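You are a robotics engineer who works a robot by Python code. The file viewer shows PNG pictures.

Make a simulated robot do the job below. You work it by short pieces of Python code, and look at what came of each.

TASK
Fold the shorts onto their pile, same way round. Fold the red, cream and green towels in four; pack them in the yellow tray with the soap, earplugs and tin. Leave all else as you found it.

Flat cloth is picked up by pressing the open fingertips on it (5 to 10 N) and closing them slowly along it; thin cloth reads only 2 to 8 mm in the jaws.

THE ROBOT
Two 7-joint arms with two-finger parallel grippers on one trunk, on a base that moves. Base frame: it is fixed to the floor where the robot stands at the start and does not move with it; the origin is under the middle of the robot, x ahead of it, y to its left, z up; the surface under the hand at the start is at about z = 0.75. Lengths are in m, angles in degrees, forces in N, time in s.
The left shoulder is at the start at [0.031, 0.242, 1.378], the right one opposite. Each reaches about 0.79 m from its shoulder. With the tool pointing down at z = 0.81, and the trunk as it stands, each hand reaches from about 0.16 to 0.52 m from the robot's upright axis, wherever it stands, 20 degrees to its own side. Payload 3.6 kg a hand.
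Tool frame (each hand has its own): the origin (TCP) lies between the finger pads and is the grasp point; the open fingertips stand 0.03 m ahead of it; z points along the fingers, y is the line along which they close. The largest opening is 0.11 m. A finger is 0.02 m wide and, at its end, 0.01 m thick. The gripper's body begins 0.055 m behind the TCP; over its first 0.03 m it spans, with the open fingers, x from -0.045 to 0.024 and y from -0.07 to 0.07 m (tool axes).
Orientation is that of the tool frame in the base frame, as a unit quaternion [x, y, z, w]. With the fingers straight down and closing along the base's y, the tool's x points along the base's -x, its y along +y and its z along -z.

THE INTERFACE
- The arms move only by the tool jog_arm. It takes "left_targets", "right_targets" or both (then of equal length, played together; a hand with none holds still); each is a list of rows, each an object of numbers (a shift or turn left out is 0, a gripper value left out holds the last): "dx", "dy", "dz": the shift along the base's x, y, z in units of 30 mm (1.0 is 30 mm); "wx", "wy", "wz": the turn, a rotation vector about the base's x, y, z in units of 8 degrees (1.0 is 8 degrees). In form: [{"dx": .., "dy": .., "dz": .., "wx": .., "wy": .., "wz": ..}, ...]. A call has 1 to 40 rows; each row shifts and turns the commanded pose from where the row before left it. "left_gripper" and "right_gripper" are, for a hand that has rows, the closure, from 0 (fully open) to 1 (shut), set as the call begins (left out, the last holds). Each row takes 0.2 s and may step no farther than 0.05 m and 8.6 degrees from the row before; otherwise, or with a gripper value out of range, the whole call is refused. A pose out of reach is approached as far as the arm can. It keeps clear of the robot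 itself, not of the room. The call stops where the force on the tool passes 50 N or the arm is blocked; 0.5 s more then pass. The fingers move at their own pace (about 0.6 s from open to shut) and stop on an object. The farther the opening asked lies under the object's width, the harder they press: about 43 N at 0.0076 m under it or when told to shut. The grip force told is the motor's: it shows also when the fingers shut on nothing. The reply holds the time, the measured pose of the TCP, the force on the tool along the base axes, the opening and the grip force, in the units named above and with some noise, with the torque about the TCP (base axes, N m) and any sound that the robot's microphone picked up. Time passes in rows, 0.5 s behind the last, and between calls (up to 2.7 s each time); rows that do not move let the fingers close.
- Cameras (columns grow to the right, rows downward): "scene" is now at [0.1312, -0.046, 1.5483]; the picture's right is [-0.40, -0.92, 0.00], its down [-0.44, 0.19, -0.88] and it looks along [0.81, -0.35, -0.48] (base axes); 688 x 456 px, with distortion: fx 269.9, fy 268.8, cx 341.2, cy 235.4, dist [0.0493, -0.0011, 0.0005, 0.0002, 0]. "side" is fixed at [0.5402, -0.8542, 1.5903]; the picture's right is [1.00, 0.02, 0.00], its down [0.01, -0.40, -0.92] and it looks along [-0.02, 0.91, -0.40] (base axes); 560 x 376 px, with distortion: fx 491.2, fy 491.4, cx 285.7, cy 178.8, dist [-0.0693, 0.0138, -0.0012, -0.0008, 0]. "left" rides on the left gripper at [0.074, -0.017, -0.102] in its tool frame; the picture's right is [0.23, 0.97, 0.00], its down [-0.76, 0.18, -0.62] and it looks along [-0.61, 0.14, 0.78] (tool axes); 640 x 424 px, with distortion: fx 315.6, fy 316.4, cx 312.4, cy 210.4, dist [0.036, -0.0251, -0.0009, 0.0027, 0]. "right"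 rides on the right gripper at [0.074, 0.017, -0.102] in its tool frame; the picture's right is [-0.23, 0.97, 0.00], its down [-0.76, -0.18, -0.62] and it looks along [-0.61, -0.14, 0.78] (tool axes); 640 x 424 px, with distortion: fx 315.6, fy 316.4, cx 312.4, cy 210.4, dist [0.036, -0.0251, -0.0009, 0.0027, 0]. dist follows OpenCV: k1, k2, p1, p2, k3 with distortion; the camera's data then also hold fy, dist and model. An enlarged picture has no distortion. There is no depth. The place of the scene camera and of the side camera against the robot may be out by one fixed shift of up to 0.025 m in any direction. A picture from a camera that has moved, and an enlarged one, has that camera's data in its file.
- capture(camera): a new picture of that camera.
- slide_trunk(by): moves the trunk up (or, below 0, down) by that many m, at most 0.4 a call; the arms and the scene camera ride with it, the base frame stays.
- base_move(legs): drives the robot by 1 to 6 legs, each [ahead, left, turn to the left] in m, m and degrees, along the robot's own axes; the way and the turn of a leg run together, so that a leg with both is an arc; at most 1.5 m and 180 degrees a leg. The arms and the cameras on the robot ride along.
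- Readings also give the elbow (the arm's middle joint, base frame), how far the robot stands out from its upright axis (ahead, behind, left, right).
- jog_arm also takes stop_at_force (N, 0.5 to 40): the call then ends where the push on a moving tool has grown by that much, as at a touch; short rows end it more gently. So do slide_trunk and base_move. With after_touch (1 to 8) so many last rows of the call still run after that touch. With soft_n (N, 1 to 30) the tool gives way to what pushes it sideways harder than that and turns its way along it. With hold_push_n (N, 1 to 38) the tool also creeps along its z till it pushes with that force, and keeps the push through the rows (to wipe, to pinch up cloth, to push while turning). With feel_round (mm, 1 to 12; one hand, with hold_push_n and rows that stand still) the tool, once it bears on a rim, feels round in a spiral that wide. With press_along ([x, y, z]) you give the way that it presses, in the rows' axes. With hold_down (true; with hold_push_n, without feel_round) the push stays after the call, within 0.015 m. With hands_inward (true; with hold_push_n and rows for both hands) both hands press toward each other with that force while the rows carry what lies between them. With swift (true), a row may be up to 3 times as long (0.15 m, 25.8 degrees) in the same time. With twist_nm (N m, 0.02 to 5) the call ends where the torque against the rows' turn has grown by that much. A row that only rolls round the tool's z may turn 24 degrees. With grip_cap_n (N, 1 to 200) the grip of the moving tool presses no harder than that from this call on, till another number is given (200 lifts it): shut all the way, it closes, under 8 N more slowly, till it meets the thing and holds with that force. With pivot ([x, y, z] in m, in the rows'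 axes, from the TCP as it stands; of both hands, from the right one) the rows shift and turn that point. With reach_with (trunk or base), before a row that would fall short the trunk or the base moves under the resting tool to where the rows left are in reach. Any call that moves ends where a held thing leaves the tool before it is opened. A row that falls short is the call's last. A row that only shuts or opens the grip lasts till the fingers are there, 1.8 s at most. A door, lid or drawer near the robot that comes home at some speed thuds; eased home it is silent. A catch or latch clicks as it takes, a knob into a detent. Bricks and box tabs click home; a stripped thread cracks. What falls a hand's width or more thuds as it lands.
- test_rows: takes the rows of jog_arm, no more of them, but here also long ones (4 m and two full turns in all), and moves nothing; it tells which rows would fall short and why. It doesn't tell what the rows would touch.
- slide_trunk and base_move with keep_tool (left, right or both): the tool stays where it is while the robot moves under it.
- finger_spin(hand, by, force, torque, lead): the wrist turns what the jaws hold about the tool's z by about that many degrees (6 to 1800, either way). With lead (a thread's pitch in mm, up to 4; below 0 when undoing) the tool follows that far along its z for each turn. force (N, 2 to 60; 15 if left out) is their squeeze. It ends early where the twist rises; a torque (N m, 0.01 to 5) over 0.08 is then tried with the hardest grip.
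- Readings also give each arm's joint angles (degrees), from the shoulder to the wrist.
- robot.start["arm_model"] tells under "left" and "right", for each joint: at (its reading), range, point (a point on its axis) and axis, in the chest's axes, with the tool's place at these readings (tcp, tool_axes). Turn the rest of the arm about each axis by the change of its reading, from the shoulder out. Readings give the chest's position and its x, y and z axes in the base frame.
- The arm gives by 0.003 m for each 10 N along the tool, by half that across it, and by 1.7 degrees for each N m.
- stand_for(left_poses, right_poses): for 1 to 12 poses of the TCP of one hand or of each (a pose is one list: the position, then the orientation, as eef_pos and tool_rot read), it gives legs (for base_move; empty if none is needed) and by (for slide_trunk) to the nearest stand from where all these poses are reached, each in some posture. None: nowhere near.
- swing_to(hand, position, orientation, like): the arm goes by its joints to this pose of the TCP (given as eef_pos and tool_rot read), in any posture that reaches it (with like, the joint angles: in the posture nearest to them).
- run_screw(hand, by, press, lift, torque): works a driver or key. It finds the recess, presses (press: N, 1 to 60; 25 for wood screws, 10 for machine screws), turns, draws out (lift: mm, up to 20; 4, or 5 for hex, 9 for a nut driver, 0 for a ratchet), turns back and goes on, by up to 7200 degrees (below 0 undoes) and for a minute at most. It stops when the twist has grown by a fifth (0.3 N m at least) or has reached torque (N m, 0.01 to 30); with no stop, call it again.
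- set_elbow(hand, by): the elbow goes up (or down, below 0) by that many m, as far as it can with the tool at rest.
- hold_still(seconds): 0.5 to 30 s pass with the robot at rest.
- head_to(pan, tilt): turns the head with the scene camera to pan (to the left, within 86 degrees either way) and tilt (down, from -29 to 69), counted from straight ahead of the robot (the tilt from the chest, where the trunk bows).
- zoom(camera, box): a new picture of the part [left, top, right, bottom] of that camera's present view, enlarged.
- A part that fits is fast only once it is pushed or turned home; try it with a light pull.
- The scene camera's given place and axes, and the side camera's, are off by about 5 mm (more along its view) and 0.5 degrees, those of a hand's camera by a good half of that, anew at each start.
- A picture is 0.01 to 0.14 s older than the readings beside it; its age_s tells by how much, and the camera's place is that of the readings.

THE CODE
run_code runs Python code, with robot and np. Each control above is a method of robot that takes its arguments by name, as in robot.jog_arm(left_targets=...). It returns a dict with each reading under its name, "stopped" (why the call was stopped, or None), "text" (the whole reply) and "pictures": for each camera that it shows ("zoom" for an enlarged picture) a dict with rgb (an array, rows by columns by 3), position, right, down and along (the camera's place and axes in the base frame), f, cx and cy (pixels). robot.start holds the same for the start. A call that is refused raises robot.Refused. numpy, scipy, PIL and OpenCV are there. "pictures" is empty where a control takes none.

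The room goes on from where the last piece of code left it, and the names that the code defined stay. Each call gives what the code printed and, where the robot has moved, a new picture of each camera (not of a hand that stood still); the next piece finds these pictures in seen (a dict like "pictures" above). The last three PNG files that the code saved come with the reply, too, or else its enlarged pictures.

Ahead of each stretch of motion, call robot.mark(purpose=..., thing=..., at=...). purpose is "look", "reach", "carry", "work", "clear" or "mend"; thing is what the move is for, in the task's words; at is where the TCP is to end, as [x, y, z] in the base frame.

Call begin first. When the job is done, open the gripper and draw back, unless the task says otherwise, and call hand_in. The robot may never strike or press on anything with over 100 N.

Request:
begin()

```text
The code runs in /workdir/runs/start0.
t: 0.0
left_eef_pos: [0.4725, 0.0604, 1.3862]
left_tool_rot: [-0.001, 1.0, 0.0, 0.002]
left_contact_force: [0.0, 0.0, 0.0]
left_moment: [0.0, 0.0, 0.0]
left_grip_width: 0.11
left_gripper_force: 0.2
left_joint angles: [120.7, 14.3, -97.7, 73.6, 158.0, -120.7, 100.5]
left_elbow: [0.3041, 0.2911, 1.5249]
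right_eef_pos: [0.3134, -0.2726, 1.4415]
right_tool_rot: [0.003, 1.0, 0.002, 0.001]
right_contact_force: [0.0, 0.0, 0.0]
right_moment: [0.0, 0.0, 0.0]
right_grip_width: 0.11
right_gripper_force: 0.0
right_joint angles: [-8.0, 133.1, 39.9, 113.1, -78.2, 112.6, -173.0]
right_elbow: [0.0909, -0.4568, 1.5982]
trunk travel left (down, up): [-0.492, 0.271]
robot x, y, heading: [-0.0001, -0.0011, 0.2]
stands out: [0.53, 0.27, 0.36, 0.54]
chest position: [0.0113, -0.0002, 1.3788]
chest axes: [[0.9995, 0.0, -0.0306], [0.0, 1.0, 0.0001], [0.0306, -0.0001, 0.9995]]
head pan, tilt: [-23.3, 28.7]
at 0 s; pictures: scene, right, left, side
```

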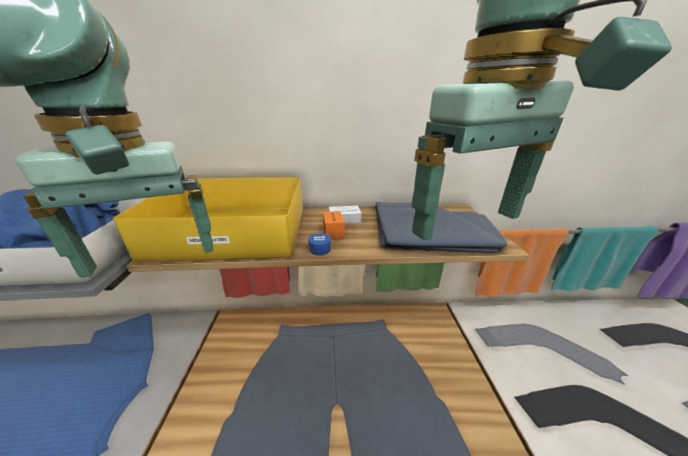

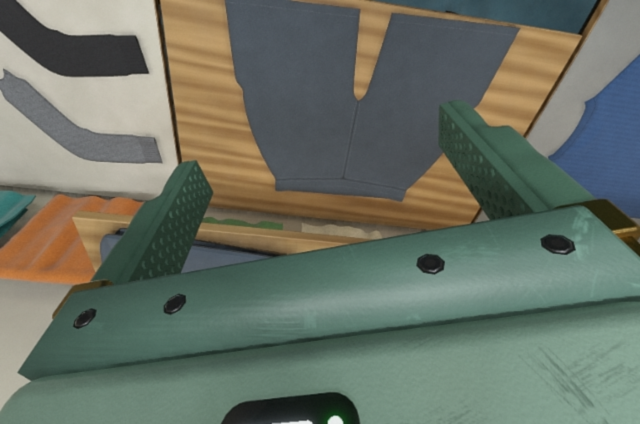

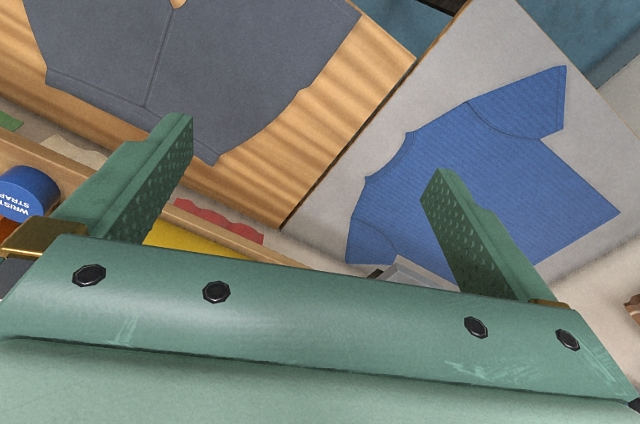

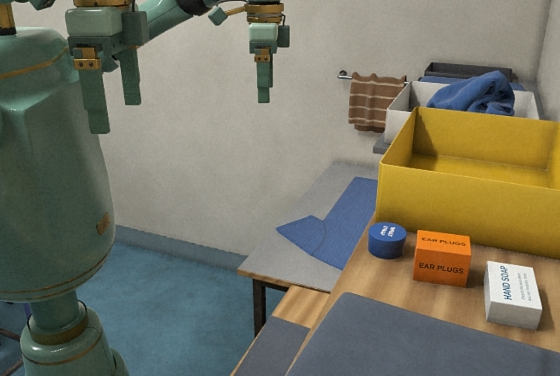

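```python
import numpy as np, cv2, json
from PIL import Image
print(robot.start.keys())
for k,v in robot.start['pictures'].items():
    print(k,{kk:(vv if kk!='rgb' else vv.shape) for kk,vv in v.items()})
print(robot.start['arm_model'])
z1=robot.zoom(camera='scene',box=[200,170,540,320])
z2=robot.zoom(camera='scene',box=[100,160,330,312])
z3=robot.zoom(camera='side',box=[330,180,560,376])
print(z1.keys()); print({kk:(vv if kk!='rgb' else vv.shape) for kk,vv in z1['pictures']['zoom'].items()})
```

```text
dict_keys(['stopped', 'text', 't', 'left_eef_pos', 'left_tool_rot', 'left_contact_force', 'left_moment', 'left_grip_width', 'left_gripper_force', 'left_joint angles', 'left_elbow', 'right_eef_pos', 'right_tool_rot', 'right_contact_force', 'right_moment', 'right_grip_width', 'right_gripper_force', 'right_joint angles', 'right_elbow', 'trunk travel left (down, up)', 'robot x, y, heading', 'stands out', 'chest position', 'chest axes', 'head pan, tilt', 'pictures', 'arm_model'])
scene {'position': array([ 0.1312, -0.046 ,  1.5483]), 'right': array([-0.3954, -0.9185,  0.    ]), 'down': array([-0.4419,  0.1902, -0.8767]), 'along': array([ 0.8052, -0.3466, -0.4811]), 'f': 269.9, 'cx': 341.2, 'cy': 235.4, 'fy': 268.8, 'dist': array([ 0.0493, -0.0011,  0.0005,  0.0002,  0.    ]), 'model': 'radial', 'age_s': 0.025, 'rgb': (456, 688, 3)}
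right {'position': array([ 0.2398, -0.2551,  1.5441]), 'right': array([0.2316, 0.9729, 0.0036]), 'down': array([ 0.7594, -0.1832,  0.6242]), 'along': array([ 0.608 , -0.1419, -0.7812]), 'f': 315.6, 'cx': 312.4, 'cy': 210.4, 'fy': 316.4, 'dist': array([ 0.036 , -0.0251, -0.0009,  0.0027,  0.    ]), 'model': 'radial', 'age_s': 0.046, 'rgb': (424, 640, 3)}
left {'position': array([0.398 , 0.0429, 1.4885]), 'right': array([-0.2284,  0.9736, -0.0012]), 'down': array([0.759 , 0.1788, 0.626 ]), 'along': array([ 0.6097,  0.142 , -0.7798]), 'f': 315.6, 'cx': 312.4, 'cy': 210.4, 'fy': 316.4, 'dist': array([ 0.036 , -0.0251, -0.0009,  0.0027,  0.    ]), 'model': 'radial', 'age_s': 0.049, 'rgb': (424, 640, 3)}
side {'position': array([ 0.5402, -0.8542,  1.5903]), 'right': array([0.9997, 0.0234, 0.    ]), 'down': array([ 0.0095, -0.4033, -0.915 ]), 'along': array([-0.0214,  0.9148, -0.4034]), 'f': 491.2, 'cx': 285.7, 'cy': 178.8, 'fy': 491.4, 'dist': array([-0.0693,  0.0138, -0.0012, -0.0008,  0.    ]), 'model': 'radial', 'age_s': 0.035, 'rgb': (376, 560, 3)}
{'left': {'at': [120.68, 14.34, -97.66, 73.56, 158.02, -120.66, 100.49], 'range': [[-66.0, 170.0], [-23.0, 147.0], [-147.0, 147.0], [2.0, 144.0], [-164.0, 164.0], [-164.0, 164.0], [-172.0, 172.0]], 'point': [[0.0195, 0.1738, 0.0002], [0.0195, 0.2419, 0.0002], [0.0974, 0.2651, 0.0465], [0.2875, 0.2912, 0.1549], [0.3549, 0.2276, 0.1825], [0.4535, 0.061, 0.2119], [0.4555, 0.061, 0.1569]], 'axis': [[0.0, -1.0, 0.0001], [-0.5105, 0.0001, 0.8599], [-0.8331, -0.2478, -0.4946], [0.4776, 0.129, -0.8691], [-0.5035, 0.8508, -0.1504], [-0.8686, 0.1569, 0.4699], [-0.0351, 0.0004, 0.9994]], 'slides': [False, False, False, False, False, False, False], 'tcp': [0.4602, 0.0609, 0.022], 'tool_axes': [[-0.9994, -0.0011, -0.0351], [-0.0011, 1.0, -0.0005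], [0.0351, -0.0004, -0.9994]]}, 'right': {'at': [-7.99, 133.07, 39.88, 113.06, -78.23, 112.56, -172.97], 'range': [[-66.0, 170.0], [-23.0, 147.0], [-147.0, 147.0], [2.0, 144.0], [-164.0, 164.0], [-164.0, 164.0], [-172.0, 172.0]], 'point': [[0.0195, -0.1735, 0.0003], [0.0195, -0.2416, 0.0003], [0.0283, -0.3099, 0.0636], [0.073, -0.4567, 0.2217], [0.1515, -0.4078, 0.2499], [0.2929, -0.2729, 0.2624], [0.2948, -0.2727, 0.2074]], 'axis': [[0.0, -1.0, 0.0001], [-0.9904, 0.0, 0.1386], [0.0946, -0.7305, 0.6763], [-0.5574, 0.524, 0.644], [0.7219, 0.689, 0.0641], [-0.0851, 0.8616, -0.5004], [0.0335, 0.0034, -0.9994]], 'slides': [False, False, False, False, False, False, False], 'tcp': [0.2993, -0.2722, 0.0725], 'tool_axes': [[-0.9994, 0.0048, -0.0335], [0.0047, 1.0, 0.0035], [0.0335, 0.0034, -0.9994]]}}
dict_keys(['stopped', 'text', '2.06 times; it has an f, cx and cy of its own', 'pictures'])
{'position': array([ 0.1312, -0.046 ,  1.5483]), 'right': array([-0.3954, -0.9185,  0.    ]), 'down': array([-0.4419,  0.1902, -0.8767]), 'along': array([ 0.8052, -0.3466, -0.4811]), 'f': 557.2, 'cx': 287.7, 'cy': 206.5, 'age_s': 0.025, 'rgb': (452, 688, 3)}
at 0 s; pictures: 002_zoom.png, 003_zoom.png, 004_zoom.png
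```

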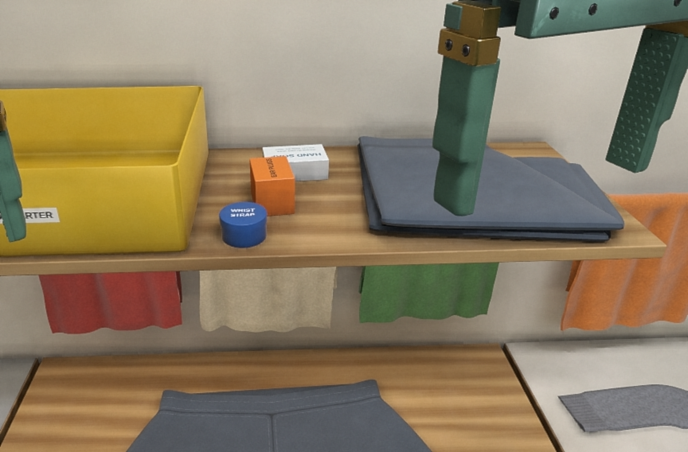

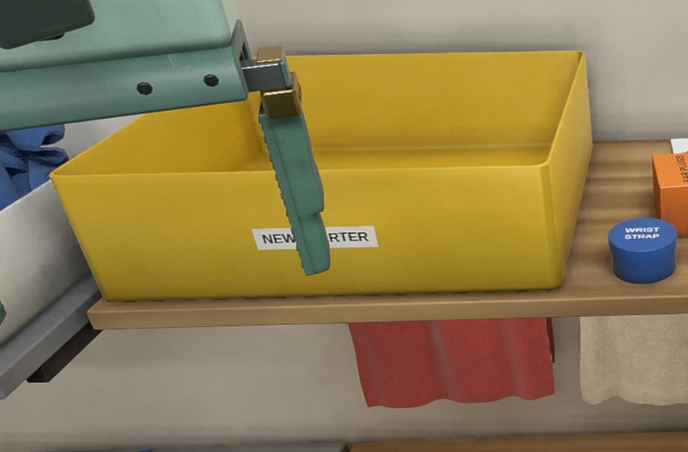

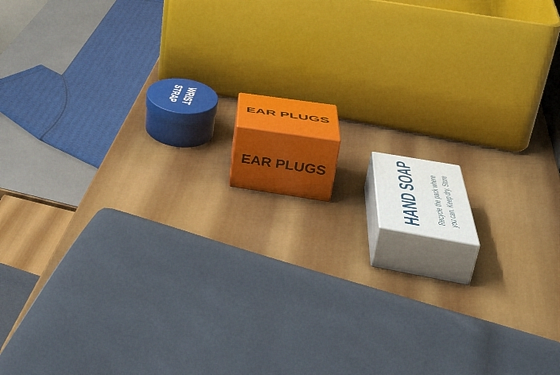

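```python
from scipy.spatial.transform import Rotation as Rot
def Kd(p):
    K=np.array([[p['f'],0,p['cx']],[0,p.get('fy',p['f']),p['cy']],[0,0,1.]])
    d=np.array(p['dist'],float) if p.get('dist') is not None else np.zeros(5)
    return K,d
def Rm(p): return np.array([p['right'],p['down'],p['along']],float)
def ray(p,uv):
    K,d=Kd(p)
    n=cv2.undistortPointsIter(np.array([[uv]],float),K,d,None,None,(cv2.TERM_CRITERIA_COUNT|cv2.TERM_CRITERIA_EPS,50,1e-9))[0,0]
    v=Rm(p).T@np.array([n[0],n[1],1.]); return np.array(p['position'],float),v/np.linalg.norm(v)
def onz(p,uv,z):
    o,v=ray(p,uv); return o+v*(z-o[2])/v[2]
def proj(p,X):
    X=np.atleast_2d(np.array(X,float)); K,d=Kd(p)
    c=(X-np.array(p['position']))@Rm(p).T
    x=c[:,0]/c[:,2]; y=c[:,1]/c[:,2]; r2=x*x+y*y
    k=1+d[0]*r2+d[1]*r2*r2+d[4]*r2**3
    xd=x*k+2*d[2]*x*y+d[3]*(r2+2*x*x); yd=y*k+d[2]*(r2+2*y*y)+2*d[3]*x*y
    u=np.stack([K[0,0]*xd+K[0,2],K[1,1]*yd+K[1,2]],1)
    u[(c[:,2]<=0)|(r2>4)]=-1e4
    return u
def tri(*obs):
    A=np.zeros((3,3));b=np.zeros(3);rs=[]
    for p,uv in obs:
        o,v=ray(p,uv);M=np.eye(3)-np.outer(v,v);A+=M;b+=M@o;rs.append((o,v))
    X=np.linalg.solve(A,b)
    return X,[float(np.linalg.norm(np.cross(X-o,v))) for o,v in rs]
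np.set_printoptions(precision=4,suppress=True,linewidth=150)
S0=robot.start['pictures']
sc,sd,rc,lc=S0['scene'],S0['side'],S0['right'],S0['left']
# shorts waistband corners
print(tri((sc,(280,325)),(rc,(404,200)),(lc,(214,166))))
print(tri((sc,(384,320)),(rc,(277,190)),(lc,(46,84))))
print(tri((sc,(337,404)),(rc,(359,101)),(lc,(178,9))))
print('table far left',tri((sc,(219,310)),(lc,(280,229))))
Z1,Z2,Z3=z1['pictures']['zoom'],z2['pictures']['zoom'],z3['pictures']['zoom']
print('tin',tri((Z1,(243,212)),(Z3,(182,96))))
print('ear',tri((Z1,(272,169)),(Z3,(287,115))))
print('soap',tri((Z1,(295,154)),(Z3,(420,198))))
print('tray corner',tri((Z2,(546,165)),(sd,(380,163))), tri((Z2,(52,176)),(sd,(415,107))))
```

```text
(array([ 0.8691, -0.116 ,  0.7785]), [0.009193813939239725, 0.005908883930011563, 0.006355871637305475])
(array([ 0.7472, -0.4826,  0.7715]), [0.007196263394846091, 0.0054757415205343276, 0.004086684356543825])
(array([ 0.5436, -0.2045,  0.7565]), [0.009635306120834332, 0.0021140189815505106, 0.008923323945984865])
table far left (array([1.0612, 0.0868, 0.7658]), [0.007873031490579472, 0.007873031490579413])
tin (array([ 0.6754, -0.2231,  1.2283]), [9.495032674736498e-05, 9.495032674729891e-05])
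ear (array([ 0.7382, -0.2845,  1.2472]), [0.0016598097591633543, 0.0016598097591635833])
soap (array([ 0.8116, -0.3504,  1.2261]), [7.476050630767058e-05, 7.476050630777444e-05])
tray corner (array([ 0.6688, -0.149 ,  1.306 ]), [0.0015401721826295287, 0.0015401721826291482]) (array([0.7949, 0.1791, 1.3045]), [0.0022975888328393827, 0.002297588832839055])
at 0 s; pictures: none, as the robot has not moved
```

```python
TH=np.radians(-21)
def setframe(th):
    global TH,U,V,RW
    TH=th;U=np.array([np.cos(th),np.sin(th),0]);V=np.array([-np.sin(th),np.cos(th),0]);RW=np.array([U,V,[0,0,1.]]).T
setframe(TH)
def W(u,v=None,z=None):
    if v is None: u,v,z=u
    return RW@np.array([u,v,z],float)
def toW(X): return np.array(X,float)@RW
def top(p,z,u0,u1,v0,v1,res=0.001,grid=0.05,name=None):
    us=np.arange(u1,u0,-res);vs=np.arange(v1,v0,-res)
    VV,UU=np.meshgrid(vs,us)
    X=np.stack([UU.ravel(),VV.ravel(),np.full(UU.size,z)],1)@RW.T
    m=proj(p,X).astype(np.float32).reshape(UU.shape+(2,))
    im=cv2.remap(np.ascontiguousarray(p['rgb']),m[...,0],m[...,1],cv2.INTER_CUBIC)
    raw=im.copy()
    if grid:
        ov=im.copy()
        for u in np.arange(np.ceil(u0/grid)*grid,u1,grid):
            r=int(round((u1-u)/res));cv2.line(ov,(0,r),(im.shape[1],r),(255,255,255),1)
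        for v in np.arange(np.ceil(v0/grid)*grid,v1,grid):
            c=int(round((v1-v)/res));cv2.line(ov,(c,0),(c,im.shape[0]),(255,255,255),1)
        im=cv2.addWeighted(ov,0.25,im,0.75,0)
        for u in np.arange(np.ceil(u0/grid)*grid,u1,grid):
            r=int(round((u1-u)/res));cv2.putText(im,'%.2f'%u,(2,r+4),cv2.FONT_HERSHEY_SIMPLEX,0.38,(255,255,0),1,cv2.LINE_AA)
        for v in np.arange(np.ceil(v0/grid)*grid,v1,grid):
            c=int(round((v1-v)/res));cv2.putText(im,'%.2f'%v,(c-16,12),cv2.FONT_HERSHEY_SIMPLEX,0.38,(255,255,0),1,cv2.LINE_AA)
    if name: Image.fromarray(im).save(name)
    return raw
top(rc,0.755,0.3,1.1,-0.5,0.6,res=0.00125,name='a.png');
top(lc,0.755,0.3,1.1,-0.5,0.6,res=0.00125,name='b.png');
top(sc,1.2,0.55,1.05,-0.55,0.55,res=0.00125,name='c.png');
```

```text
at 0 s; pictures: a.png, b.png, c.png
```

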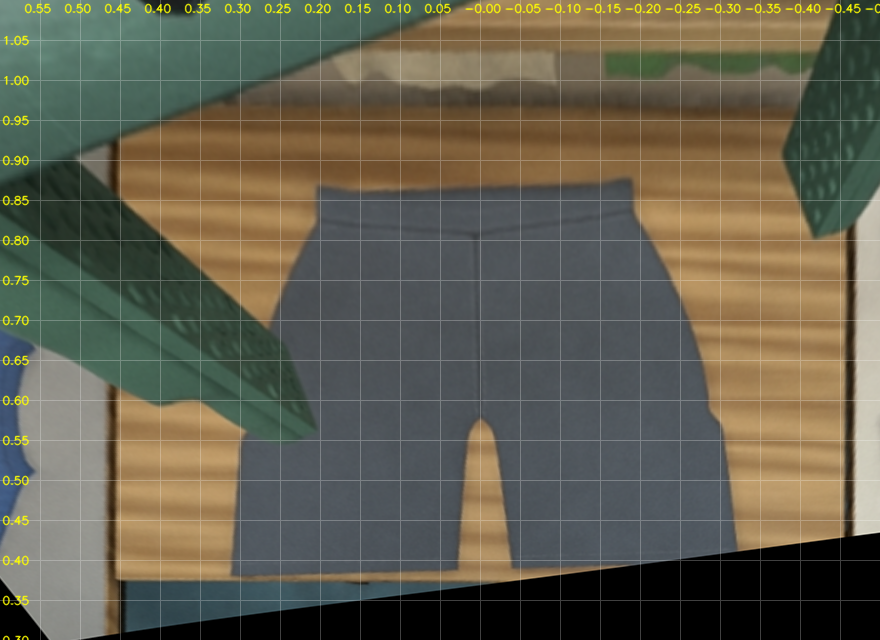

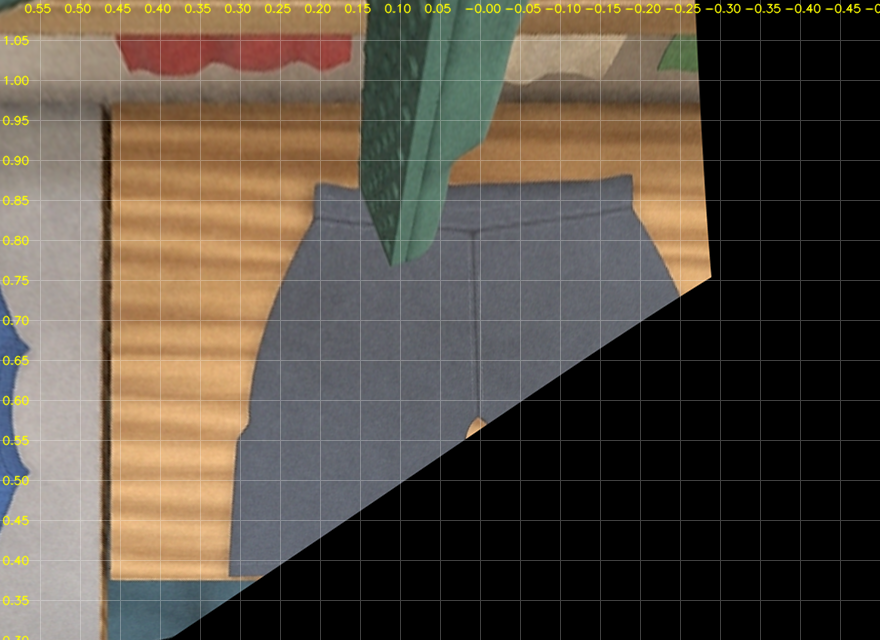

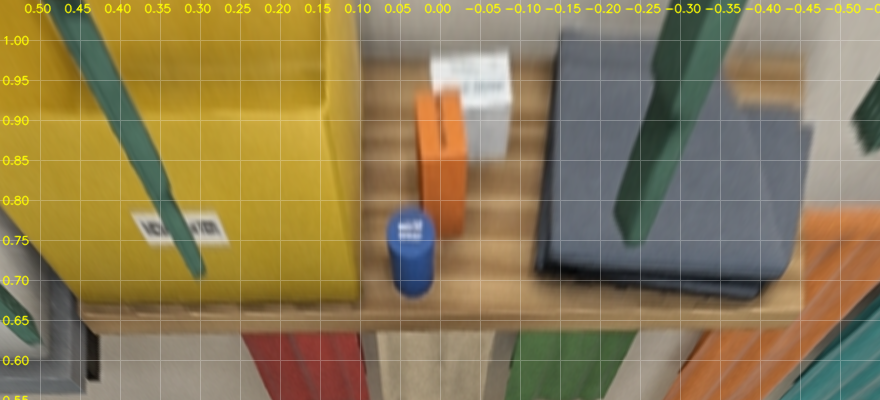

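```python
z4=robot.zoom(camera='scene',box=[365,185,530,270])
z5=robot.zoom(camera='scene',box=[440,195,530,260])
z6=robot.zoom(camera='side',box=[280,260,560,376])
```

```text
at 0 s; pictures: 005_zoom.png, 006_zoom.png, 007_zoom.png
```

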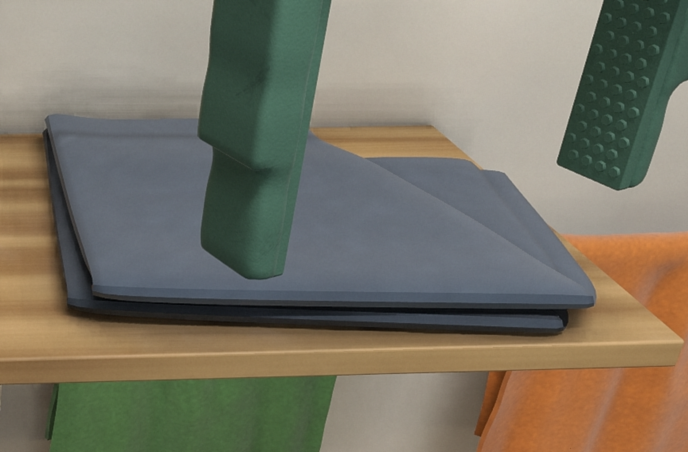

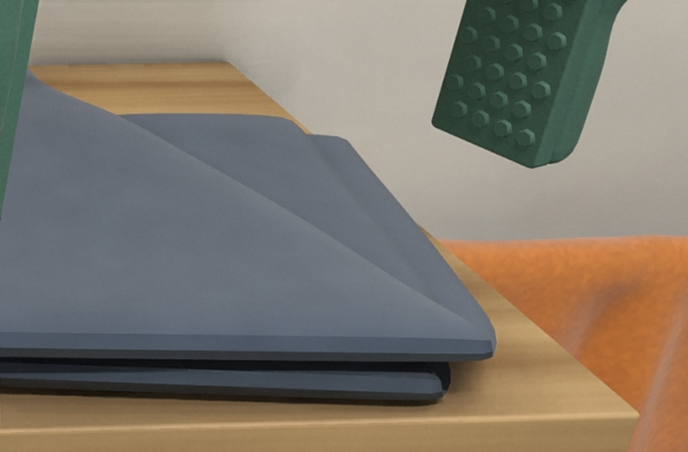

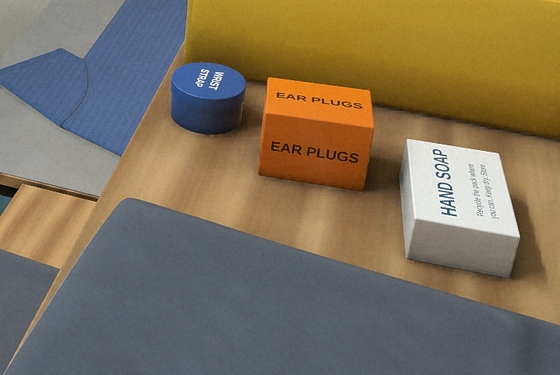

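```python
AM=robot.start['arm_model']
def quat(R): return Rot.from_matrix(R).as_quat()
def toolR(zdir,ydir):
    "axes given in work frame -> base rotation matrix"
    z=np.array(zdir,float);z/=np.linalg.norm(z);y=np.array(ydir,float);y-=z*(y@z);y/=np.linalg.norm(y);x=np.cross(y,z)
    return RW@np.array([x,y,z]).T
def pose(p,R): return [float(a) for a in list(W(p))+list(quat(R))]
Rd=toolR([0,0,-1],[0,1,0])
for u in (0.5,0.7,0.85):
    r=robot.stand_for(left_poses=[pose((u,0.2,0.78),Rd)])
    print(u,r)
r=robot.stand_for(left_poses=[pose((0.85,0.19,0.78),Rd),pose((0.85,-0.19,0.78),Rd)],right_poses=[pose((0.4,0.3,0.78),Rd),pose((0.4,-0.3,0.78),Rd)]);print(r)
r=robot.stand_for(right_poses=[pose((0.85,0.19,0.78),Rd),pose((0.85,-0.19,0.78),Rd)],left_poses=[pose((0.4,0.3,0.78),Rd),pose((0.4,-0.3,0.78),Rd)]);print(r)
r=robot.test_rows(left_targets=[{'dx':0,'dz':-10},{'dx':5,'dz':-10}]);print(r)
```

```text
0.5 {'stopped': None, 'text': 'legs: []\nby: -0.4', 'legs': [], 'by': -0.4, 'pictures': {}}
0.7 {'stopped': None, 'text': 'legs: [[0.075, -0.075, 0.0], [0.0, 0.0, -15.0]]\nby: -0.4', 'legs': [[0.075, -0.075, 0.0], [0.0, 0.0, -15.0]], 'by': -0.4, 'pictures': {}}
0.85 {'stopped': None, 'text': 'legs: [[0.15, 0.0, 0.0], [0.0, 0.0, -60.0]]\nby: -0.3', 'legs': [[0.15, 0.0, 0.0], [0.0, 0.0, -60.0]], 'by': -0.3, 'pictures': {}}
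{'stopped': None, 'text': 'legs: None\nby: None', 'legs': None, 'by': None, 'pictures': {}}
{'stopped': None, 'text': 'legs: None\nby: None', 'legs': None, 'by': None, 'pictures': {}}
{'stopped': None, 'text': 'left hand would fall short: row 2 (row 2: the arm is stretched; short by 0.165 m and 0.0 degrees; the last pose is in reach with the trunk moved by -0.3 m; with reach_with the robot looks for a place from which the rows are in reach)', 'left hand would fall short': 'row 2 (row 2: the arm is stretched; short by 0.165 m and 0.0 degrees; the last pose is in reach with the trunk moved by -0.3 m; with reach_with the robot looks for a place from which the rows are in reach)', 'pictures': {}}
at 0 s; pictures: scene, side
```

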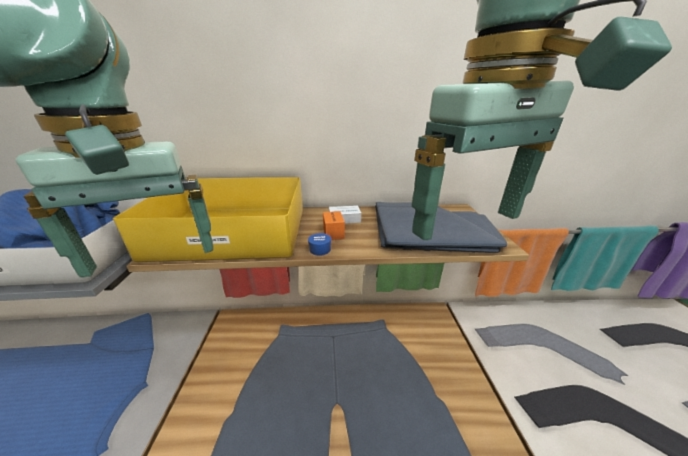

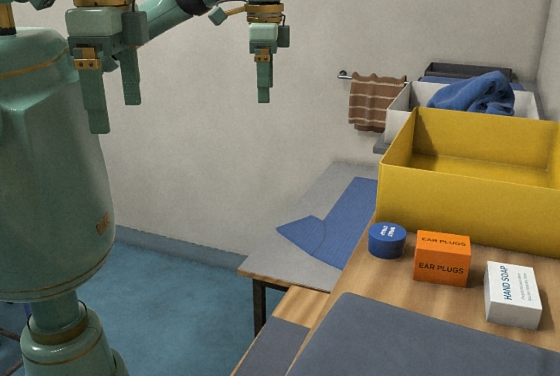

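```python
for uv in [(113,240),(110,180),(100,110),(100,270),(70,298),(80,310),(100,345),(127,370),(20,345),(28,300)]:
    o,v=ray(sd,uv); t=(0-o[1])/v[1]; print(uv,o+t*v)
AX={h:np.array(AM[h]['axis'],float) for h in AM};PT={h:np.array(AM[h]['point'],float) for h in AM}
for h in AX: AX[h]/=np.linalg.norm(AX[h],axis=1)[:,None]
Q0={h:np.array(AM[h]['at'],float) for h in AM};RNG={h:np.array(AM[h]['range'],float) for h in AM}
def rod(a,t):
    K=np.array([[0,-a[2],a[1]],[a[2],0,-a[0]],[-a[1],a[0],0]]);return np.eye(3)+np.sin(t)*K+(1-np.cos(t))*K@K
def fk_c(h,q):
    R=np.eye(3);t=np.zeros(3);pts=[];axs=[]
    for i in range(7):
        pts.append(R@PT[h][i]+t);axs.append(R@AX[h][i])
        Ri=rod(AX[h][i],np.radians(q[i]-Q0[h][i]));t=R@(PT[h][i]-Ri@PT[h][i])+t;R=R@Ri
    return R@np.array(AM[h]['tcp'])+t,R@np.array(AM[h]['tool_axes']).T,np.array(pts),np.array(axs)
def fk(h,q,ch):
    cp,cR=ch;p,R,pts,axs=fk_c(h,q);return cR@p+cp,cR@R,pts@cR.T+cp,axs@cR.T
def chest(r): return np.array(r['chest position'],float),np.array(r['chest axes'],float).T
ch0=chest(robot.start)
for h in ('left','right'):
    p,R,pts,_=fk(h,Q0[h],ch0);print(h,p,robot.start[h+'_eef_pos'],pts[3],robot.start[h+'_elbow']);print(R)
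    print([np.linalg.norm(pts[i+1]-pts[i]).round(3) for i in range(6)],np.linalg.norm(pts[3]-pts[1]),np.linalg.norm(pts[5]-pts[3]),np.linalg.norm(p-pts[5]))
z=robot.zoom(camera='right',box=[380,0,640,120])
z=robot.zoom(camera='left',box=[340,0,520,120])
z=robot.zoom(camera='scene',box=[460,200,688,320])
```

```text
(113, 240) [0.166  0.     1.0726]
(110, 180) [0.1799 0.     1.2074]
(100, 110) [0.1814 0.     1.3471]
(100, 270) [0.1265 0.     0.998 ]
(70, 298) [0.0461 0.     0.9221]
(80, 310) [0.0628 0.     0.8898]
(100, 345) [0.0916 0.     0.7896]
(127, 370) [ 0.1443 -0.      0.7144]
(20, 345) [-0.1034  0.      0.7803]
(28, 300) [-0.0524  0.      0.9129]
left [0.4719 0.0607 1.3867] [0.4725, 0.0604, 1.3862] [0.3034 0.291  1.5249] [0.3041, 0.2911, 1.5249]
[[-1.     -0.0011  0.0045]
 [-0.0011  1.     -0.0003]
 [-0.0045 -0.0004 -1.    ]]
[np.float64(0.068), np.float64(0.094), np.float64(0.22), np.float64(0.097), np.float64(0.196), np.float64(0.055)] 0.313337563440009 0.28947421821361646 0.19001216157507023
right [ 0.3127 -0.2724  1.4421] [0.3134, -0.2726, 1.4415] [ 0.091  -0.4569  1.5981] [0.0909, -0.4568, 1.5982]
[[-0.9999  0.0048  0.0029]
 [ 0.0048  1.      0.0035]
 [-0.0029  0.0035 -0.9999]]
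[np.float64(0.068), np.float64(0.094), np.float64(0.22), np.float64(0.097), np.float64(0.196), np.float64(0.055)] 0.31328103590339423 0.2894676526973505 0.19000308360453555
at 0 s; pictures: 015_zoom.png, 016_zoom.png, 017_zoom.png
```

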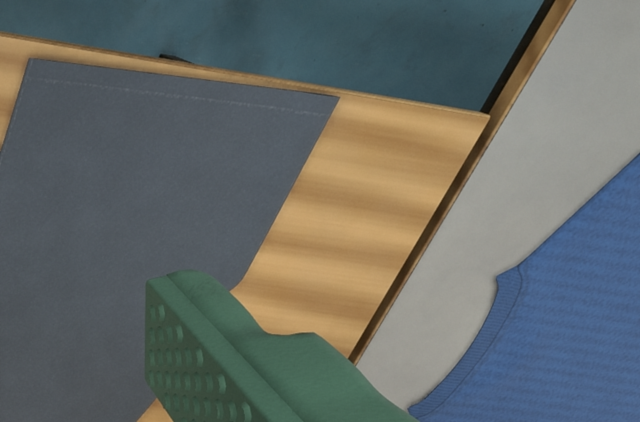

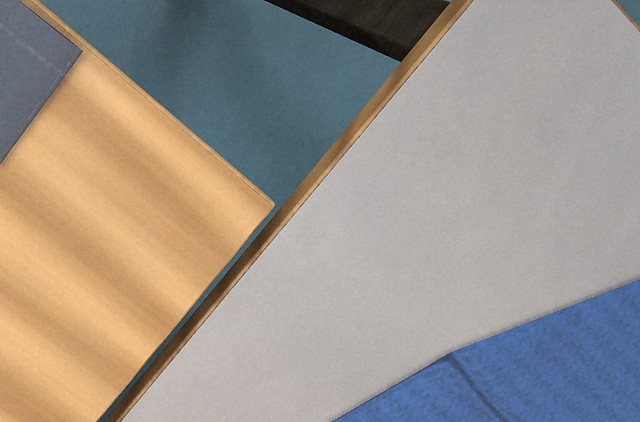

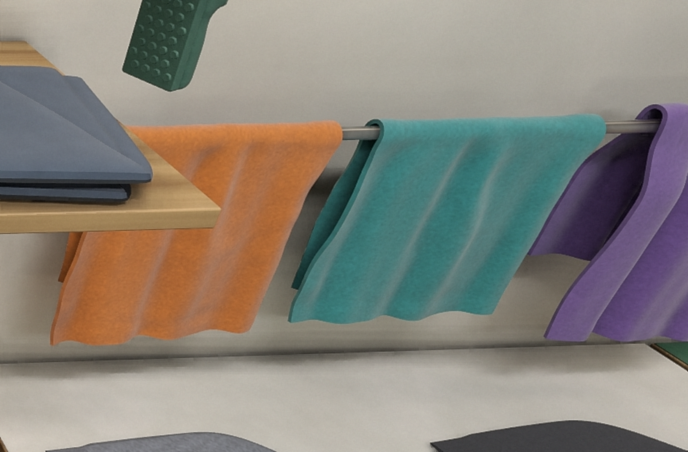

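```python
robot.mark(purpose="look",thing="shorts",at=[0.4725,0.0604,1.3862])
r=robot.head_to(pan=-21,tilt=56)
print(r['text']);print(r['pictures'].keys())
```

```text
t: 1.3
left_eef_pos: [0.4725, 0.0604, 1.3862]
left_tool_rot: [-0.001, 1.0, 0.0, 0.002]
left_contact_force: [0.0, 0.0, -0.1]
left_moment: [0.0, 0.0, 0.0]
left_grip_width: 0.11
left_gripper_force: 0.1
left_joint angles: [120.7, 14.3, -97.7, 73.6, 158.0, -120.7, 100.5]
left_elbow: [0.3041, 0.2911, 1.5249]
right_eef_pos: [0.3134, -0.2726, 1.4415]
right_tool_rot: [0.003, 1.0, 0.002, 0.001]
right_contact_force: [-0.1, -0.1, 0.0]
right_moment: [0.01, -0.01, 0.0]
right_grip_width: 0.11
right_gripper_force: 0.1
right_joint angles: [-8.0, 133.1, 39.9, 113.1, -78.2, 112.6, -173.0]
right_elbow: [0.0909, -0.4568, 1.5982]
trunk travel left (down, up): [-0.492, 0.271]
robot x, y, heading: [-0.0001, -0.0011, 0.2]
stands out: [0.53, 0.27, 0.36, 0.54]
chest position: [0.0113, -0.0002, 1.3788]
chest axes: [[0.9995, 0.0, -0.0306], [0.0, 1.0, 0.0001], [0.0306, -0.0001, 0.9995]]
head pan, tilt: [-21.0, 56.0]
dict_keys([])
at 1 s; pictures: scene, side
```

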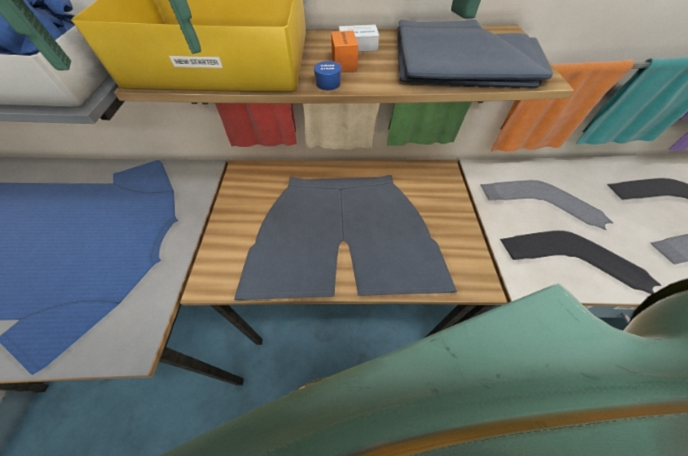

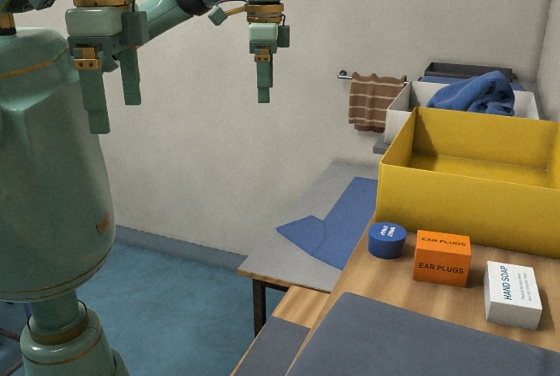

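```python
sc1=seen['scene']
zp=robot.zoom(camera='scene',box=[385,0,580,110])['pictures']['zoom']
zt=robot.zoom(camera='scene',box=[60,0,400,110])['pictures']['zoom']
Image.fromarray(zp['rgb']).save('a.png')
top(zp,1.225,0.62,1.02,-0.5,-0.05,res=0.0006,name='b.png');
top(sc1,0.752,0.1,1.05,-0.6,0.7,res=0.0015,name='c.png');
Z4=z4['pictures']['zoom'];Z6=z6['pictures']['zoom']
print('pile near left top',toW(tri((Z4,(95,287)),(Z6,(127,198)))[0]),tri((Z4,(95,287)),(Z6,(127,198)))[1])
```

```text
pile near left top [ 0.6921 -0.1273  1.2256] [0.0009158015551349396, 0.0009158015551349603]
at 1 s; pictures: a.png, b.png, c.png
```

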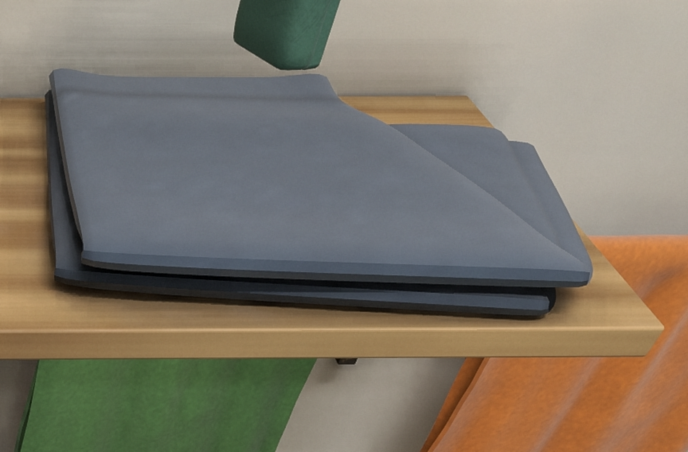

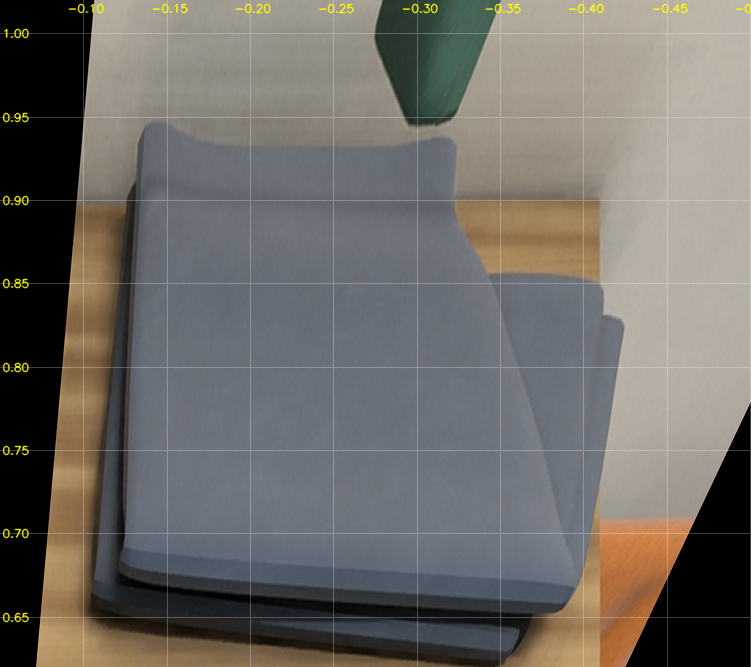

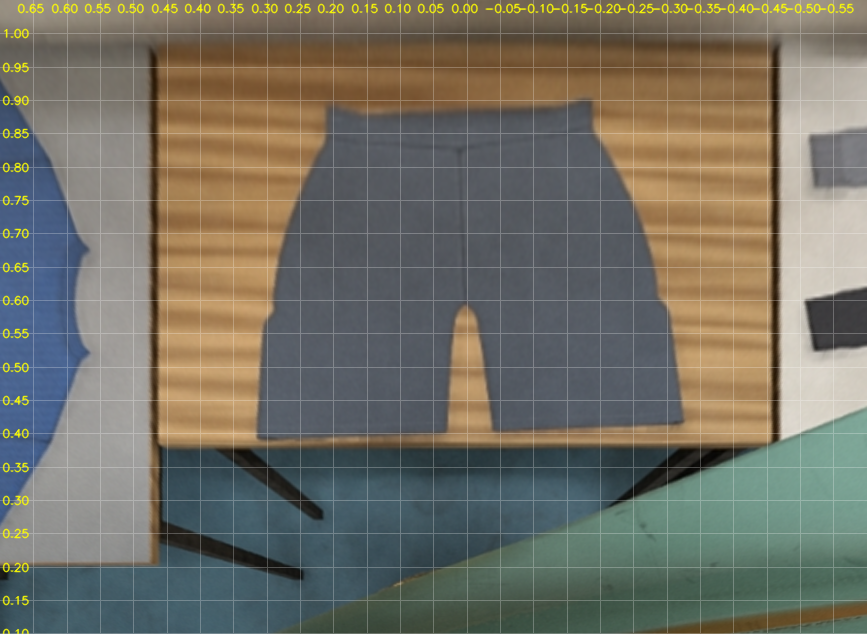

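```python
from scipy.optimize import least_squares
def chest_at(u0,v0,hd,zs):
    "hd: heading in work frame (deg)"
    a=TH+np.radians(hd);Rz=Rot.from_euler('z',a).as_matrix()
    cR=Rz@Rot.from_euler('y',0.03).as_matrix()
    return W(u0,v0,zs)+Rz@np.array([0.0113,0,0]),cR
def spheres(h,q,ch):
    p,R,pts,_=fk(h,q,ch);S=[]
    for t in (0.35,0.7,1): S.append((*(pts[1]+t*(pts[3]-pts[1])),0.062 if t<1 else 0.07))
    for t in (0.33,0.66,1): S.append((*(pts[3]+t*(pts[5]-pts[3])),0.05 if t<1 else 0.057))
    s=-1 if h=='left' else 1
    for c,rr in [((0,0,-0.125),0.045),((-0.01,0.04,-0.075),0.036),((-0.01,-0.04,-0.075),0.036),((0.085,s*0.02,-0.115),0.03)]:
        S.append((*(p+R@np.array(c)),rr))
    return np.array(S),p,R,pts
def boxd(P,lo,hi):
    d=np.maximum(np.array(lo)-P,P-np.array(hi));return np.linalg.norm(np.maximum(d,0),axis=1)+np.minimum(d.max(1),0)
BOXES={'table':((0.375,-1.6,0.66),(1.0,0.46,0.75)),'ltable':((0.19,0.46,0.66),(1,1.5,0.755)),'shelf':((0.645,-0.45,1.14),(1,0.9,1.195)),
       'wall':((0.97,-2,0),(1.5,2,2.5)),'tray':((0.66,0.095,1.19),(0.95,0.45,1.305))}
def clear(h,q,ch):
    S,p,R,pts=spheres(h,q,ch);Pw=S[:,:3]@RW;out={}
    for k,(lo,hi) in BOXES.items(): out[k]=boxd(Pw,lo,hi)-S[:,3]
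    Pc=(S[:,:3]-ch[0])@ch[1];dz=np.maximum(np.maximum(Pc[:,2]-0.03,-0.30-Pc[:,2]),0)
    rr=np.hypot(Pc[:,0],Pc[:,1]);dd=np.hypot(np.maximum(rr-0.06,0),dz)-0.105-S[:,3];out['chest']=dd[1:]
    out['head']=np.linalg.norm(Pc-np.array([0.04,0,0.18]),axis=1)-0.11-S[:,3]
    return out,p,R,pts
def ik(h,pw,R,ch,q0,wreg=0.002,marg=0.03,nfev=60):
    P=W(pw);lo=RNG[h][:,0]+4;hi=RNG[h][:,1]-4;lo=lo.copy();hi=hi.copy();lo[5]=-122;hi[5]=122;lo[3]=14
    q0=np.clip(q0,lo+1e-3,hi-1e-3)
    def f(q):
        c,p,Rq,pts=clear(h,q,ch);cc=np.concatenate(list(c.values()))
        lim=np.maximum(0,15-np.minimum(q-lo,hi-q))
        return np.concatenate([(p-P)*300,Rot.from_matrix(Rq@R.T).as_rotvec()*60,np.maximum(0,marg-cc)*15,(q-q0)*wreg,lim*0.01])
    s=least_squares(f,q0,bounds=(lo,hi),max_nfev=nfev,x_scale=30)
    c,p,Rq,pts=clear(h,s.x,ch)
    return dict(q=s.x,pe=np.linalg.norm(p-P),re=np.degrees(np.linalg.norm(Rot.from_matrix(Rq@R.T).as_rotvec())),cl={k:round(float(v.min()),3) for k,v in c.items()},elbow=toW(pts[3]),cost=s.cost)
rng=np.random.default_rng(0)
def iks(h,pw,R,ch,n=10):
    out=[]
    for i in range(n):
        q0=np.array([rng.uniform(0,90),rng.uniform(10,90),rng.uniform(-90,90),rng.uniform(40,110),rng.uniform(-140,140),rng.uniform(-90,90),rng.uniform(-140,140)])
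        s=ik(h,pw,R,ch,q0,wreg=0.0003,nfev=40)
        if s['pe']<0.003 and s['re']<1.5: out.append(s)
    out.sort(key=lambda s:s['cost']);return out
def show(s): print('  q',s['q'].round(0),'pe %.3f re %.1f'%(s['pe'],s['re']),'elb',s['elbow'].round(2),{k:v for k,v in s['cl'].items() if v<0.06})
def tz(f,l):
    "tool z leaning forward by f deg and to the left by l deg"
    return np.array([np.tan(np.radians(f)),np.tan(np.radians(l)),-1.])
import time;t0=time.time()
ch=chest_at(0.14,0.08,40,1.08)
for h,pw,zd in [('left',(0.425,0.295,0.778),tz(0,-25)),('right',(0.825,0.19,0.78),tz(0,0))]:
    for yd in ([1,0,0],[-1,0,0]):
        print(h,yd,'camera side',toW(toolR(zd,yd)[:,0]).round(2))
        for s in iks(h,pw,toolR(zd,yd),ch,8)[:4]: show(s)
print(time.time()-t0)
z=robot.zoom(camera='scene',box=[275,160,405,215])
```

```text
left [1, 0, 0] camera side [ 0.    0.91 -0.42]
  q [  60.   17.  -74.   96. -130.  102.   91.] pe 0.000 re 0.0 elb [0.17 0.51 0.92] {}
  q [  64.   18.  -80.   96. -124.   95.   94.] pe 0.000 re 0.0 elb [0.17 0.52 0.94] {}
  q [  56.   16.  -69.   96.  112. -107.  -24.] pe 0.000 re 0.0 elb [0.17 0.5  0.91] {}
  q [  56.   16.  -69.   96. -136.  107.   88.] pe 0.000 re 0.0 elb [0.17 0.5  0.91] {}
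left [-1, 0, 0] camera side [-0.   -0.91  0.42]
  q [ 62.  18. -76.  96. 113. -99. 153.] pe 0.000 re 0.0 elb [0.17 0.51 0.93] {'table': 0.056}
  q [  93.   15. -115.   96.  -83.   59.  -78.] pe 0.000 re 0.0 elb [0.21 0.53 1.07] {'table': 0.056}
  q [  77.   19.  -96.   96. -106.   79.  -80.] pe 0.000 re 0.0 elb [0.19 0.53 1.  ] {'table': 0.056}
  q [  78.   19.  -97.   96. -104.   77.  -79.] pe 0.000 re 0.0 elb [0.19 0.53 1.01] {'table': 0.056}
right [1, 0, 0] camera side [-0.  1.  0.]
  q [  73.   -5.   64.   38.  -25. -108.  136.] pe 0.000 re 0.0 elb [0.55 0.11 0.99] {}
  q [  72.   -5.   63.   38.   87.  109. -113.] pe 0.000 re 0.0 elb [0.55 0.11 0.99] {}
  q [  70.   -3.   54.   38.   94.  112. -113.] pe 0.000 re 0.0 elb [0.55 0.1  0.98] {}
  q [  69.   -3.   52.   38.  -11. -113.  141.] pe 0.000 re 0.0 elb [0.55 0.1  0.98] {}
right [-1, 0, 0] camera side [ 0. -1.  0.]
  q [  73.   28.  -65.   38. -145.  104.  104.] pe 0.000 re 0.0 elb [ 0.61 -0.    1.  ] {}
  q [  82.   29.  -96.   38. -115.   93.  111.] pe 0.000 re 0.0 elb [ 0.62 -0.    1.03] {'shelf': 0.043}
  q [  73.   28.  -65.   38. -145.  104.  104.] pe 0.000 re 0.0 elb [ 0.61 -0.    1.  ] {}
  q [ 89.  -5. 118.  38.  44.  84.  76.] pe 0.000 re 0.0 elb [0.56 0.12 1.05] {'shelf': 0.053}
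2.7342963218688965
at 1 s; pictures: 022_zoom.png
```

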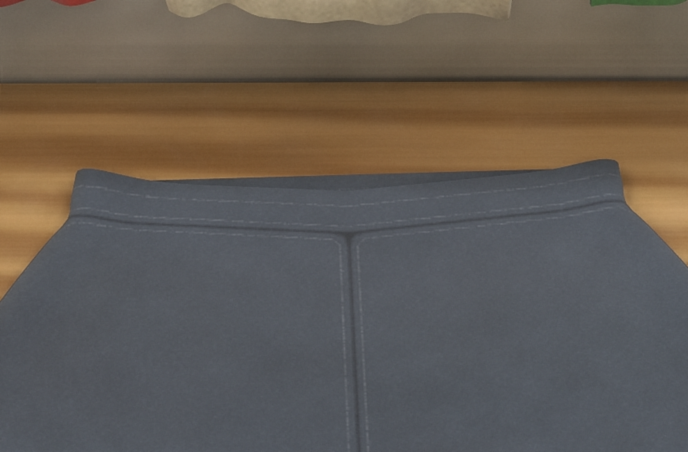

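```python
def ik(h,pw,R,ch,q0,wreg=0.002,marg=0.03,nfev=60):
    P=W(pw);lo=RNG[h][:,0]+4;hi=RNG[h][:,1]-4;lo=lo.copy();hi=hi.copy();lo[3]=14
    q0=np.clip(q0,lo+1e-3,hi-1e-3)
    def f(q):
        c,p,Rq,pts=clear(h,q,ch);cc=np.concatenate(list(c.values()))
        lim=np.maximum(0,20-np.minimum(q-lo,hi-q))
        return np.concatenate([(p-P)*300,Rot.from_matrix(Rq@R.T).as_rotvec()*60,np.maximum(0,marg-cc)*15,(q-q0)*wreg,lim*0.01])
    s=least_squares(f,q0,bounds=(lo,hi),max_nfev=nfev,x_scale=30)
    c,p,Rq,pts=clear(h,s.x,ch)
    return dict(q=s.x,pe=np.linalg.norm(p-P),re=np.degrees(np.linalg.norm(Rot.from_matrix(Rq@R.T).as_rotvec())),cl={k:round(float(v.min()),3) for k,v in c.items()},elbow=toW(pts[3]),cost=s.cost)
for st in [(0.13,-0.23,40),(0.13,-0.23,30),(0.10,-0.30,30)]:
    ch=chest_at(*st,1.08);print('END stand',st)
    for h,pw,zd in [('left',(0.43,-0.285,0.79),tz(0,-15)),('left',(0.43,-0.285,0.79),tz(0,0)),('left',(0.43,-0.285,0.79),tz(0,20)),('right',(0.83,-0.185,0.785),tz(10,35))]:
        print(h,zd.round(2))
        for s in iks(h,pw,toolR(zd,[1,0,0]),ch,6)[:2]: show(s)
for st in [(0.14,0.08,30),(0.14,0.03,40),(0.14,0.12,35)]:
    ch=chest_at(*st,1.05);print('START stand',st)
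    for h,pw,zd in [('left',(0.425,0.3,0.778),tz(0,-35)),('right',(0.825,0.195,0.78),tz(0,0)),('right',(0.825,0.195,0.78),tz(0,-15))]:
        print(h,zd.round(2))
        for s in iks(h,pw,toolR(zd,[1,0,0]),ch,6)[:2]: show(s)
```

```text
END stand (0.13, -0.23, 40)
left [ 0.   -0.27 -1.  ]
left [ 0.  0. -1.]
left [ 0.    0.36 -1.  ]
right [ 0.18  0.7  -1.  ]
  q [ 68.  61. -80.  71. 118. -53. 145.] pe 0.000 re 0.0 elb [ 0.6  -0.49  1.01] {'table': 0.049}
  q [  85.   60. -108.   71.  -70.   42.  -65.] pe 0.000 re 0.0 elb [ 0.61 -0.48  1.05] {'table': 0.049, 'shelf': 0.03}
END stand (0.13, -0.23, 30)
left [ 0.   -0.27 -1.  ]
  q [ 66. -15. -90.  89. 100. -99.  13.] pe 0.000 re 0.0 elb [0.32 0.03 0.95] {'chest': 0.038}
left [ 0.  0. -1.]
left [ 0.    0.36 -1.  ]
right [ 0.18  0.7  -1.  ]
  q [  82.   41. -102.   55.  -71.   50.  -73.] pe 0.000 re 0.0 elb [ 0.58 -0.46  1.03] {'table': 0.049, 'shelf': 0.055}
  q [ 69.  41. -73.  55. -98.  62. -71.] pe 0.000 re 0.0 elb [ 0.57 -0.46  0.99] {'table': 0.049}
END stand (0.1, -0.3, 30)
left [ 0.   -0.27 -1.  ]
  q [ 71.  -6. -90.  90. 104. -94.   3.] pe 0.000 re 0.0 elb [0.29 0.02 0.97] {}
  q [ 71.  -6. -89.  90. 104. -95.   3.] pe 0.000 re 0.0 elb [0.29 0.01 0.97] {}
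left [ 0.  0. -1.]
  q [  75.  -14.  -94.   84. -140.  108.  125.] pe 0.000 re 0.0 elb [ 0.3  -0.03  0.99] {'chest': 0.049}
  q [  71.  -14.  -90.   84.  107. -113.   15.] pe 0.000 re 0.0 elb [ 0.3  -0.03  0.98] {'chest': 0.047}
left [ 0.    0.36 -1.  ]
right [ 0.18  0.7  -1.  ]
  q [  75.    4.   61.   14.  136.   77. -106.] pe 0.003 re 0.6 elb [ 0.53 -0.38  1.  ] {'table': 0.049}
  q [  74.   15.  -52.   14. -114.   69.  -91.] pe 0.003 re 0.6 elb [ 0.53 -0.4   1.  ] {'table': 0.049}
START stand (0.14, 0.08, 30)
left [ 0.  -0.7 -1. ]
  q [  50.   30.  -59.  106.  119. -103.  -24.] pe 0.000 re 0.0 elb [0.17 0.53 0.87] {'table': 0.043, 'ltable': 0.043}
  q [ 65.  35. -78. 106. 121. -85. -32.] pe 0.000 re 0.0 elb [0.18 0.56 0.93] {'table': 0.043, 'ltable': 0.043}
right [ 0.  0. -1.]
right [ 0.   -0.27 -1.  ]
START stand (0.14, 0.03, 40)
left [ 0.  -0.7 -1. ]
  q [ 82.  26. -97.  90. -86.  78.  83.] pe 0.000 re 0.0 elb [0.16 0.5  1.  ] {'table': 0.043, 'ltable': 0.043}
  q [  83.   26. -100.   90.  139.  -76.  -55.] pe 0.000 re 0.0 elb [0.16 0.5  1.  ] {'table': 0.043, 'ltable': 0.043}
right [ 0.  0. -1.]
right [ 0.   -0.27 -1.  ]
START stand (0.14, 0.12, 35)
left [ 0.  -0.7 -1. ]
  q [  53.   21.  -64.  103.  117. -102.  -22.] pe 0.000 re 0.0 elb [0.18 0.55 0.87] {'table': 0.043, 'ltable': 0.043}
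  q [  92.   22. -112.  102.  -76.   54.  104.] pe 0.000 re 0.0 elb [0.22 0.58 1.04] {'table': 0.043, 'ltable': 0.043}
right [ 0.  0. -1.]
  q [  88.   27. -102.   39. -109.   94.  -72.] pe 0.000 re 0.0 elb [0.61 0.01 1.02] {'shelf': 0.053}
  q [  81.   27.  -81.   39. -131.  102.  -76.] pe 0.000 re 0.0 elb [0.61 0.01 1.  ] {}
right [ 0.   -0.27 -1.  ]
at 1 s; pictures: none, as the robot has not moved
```

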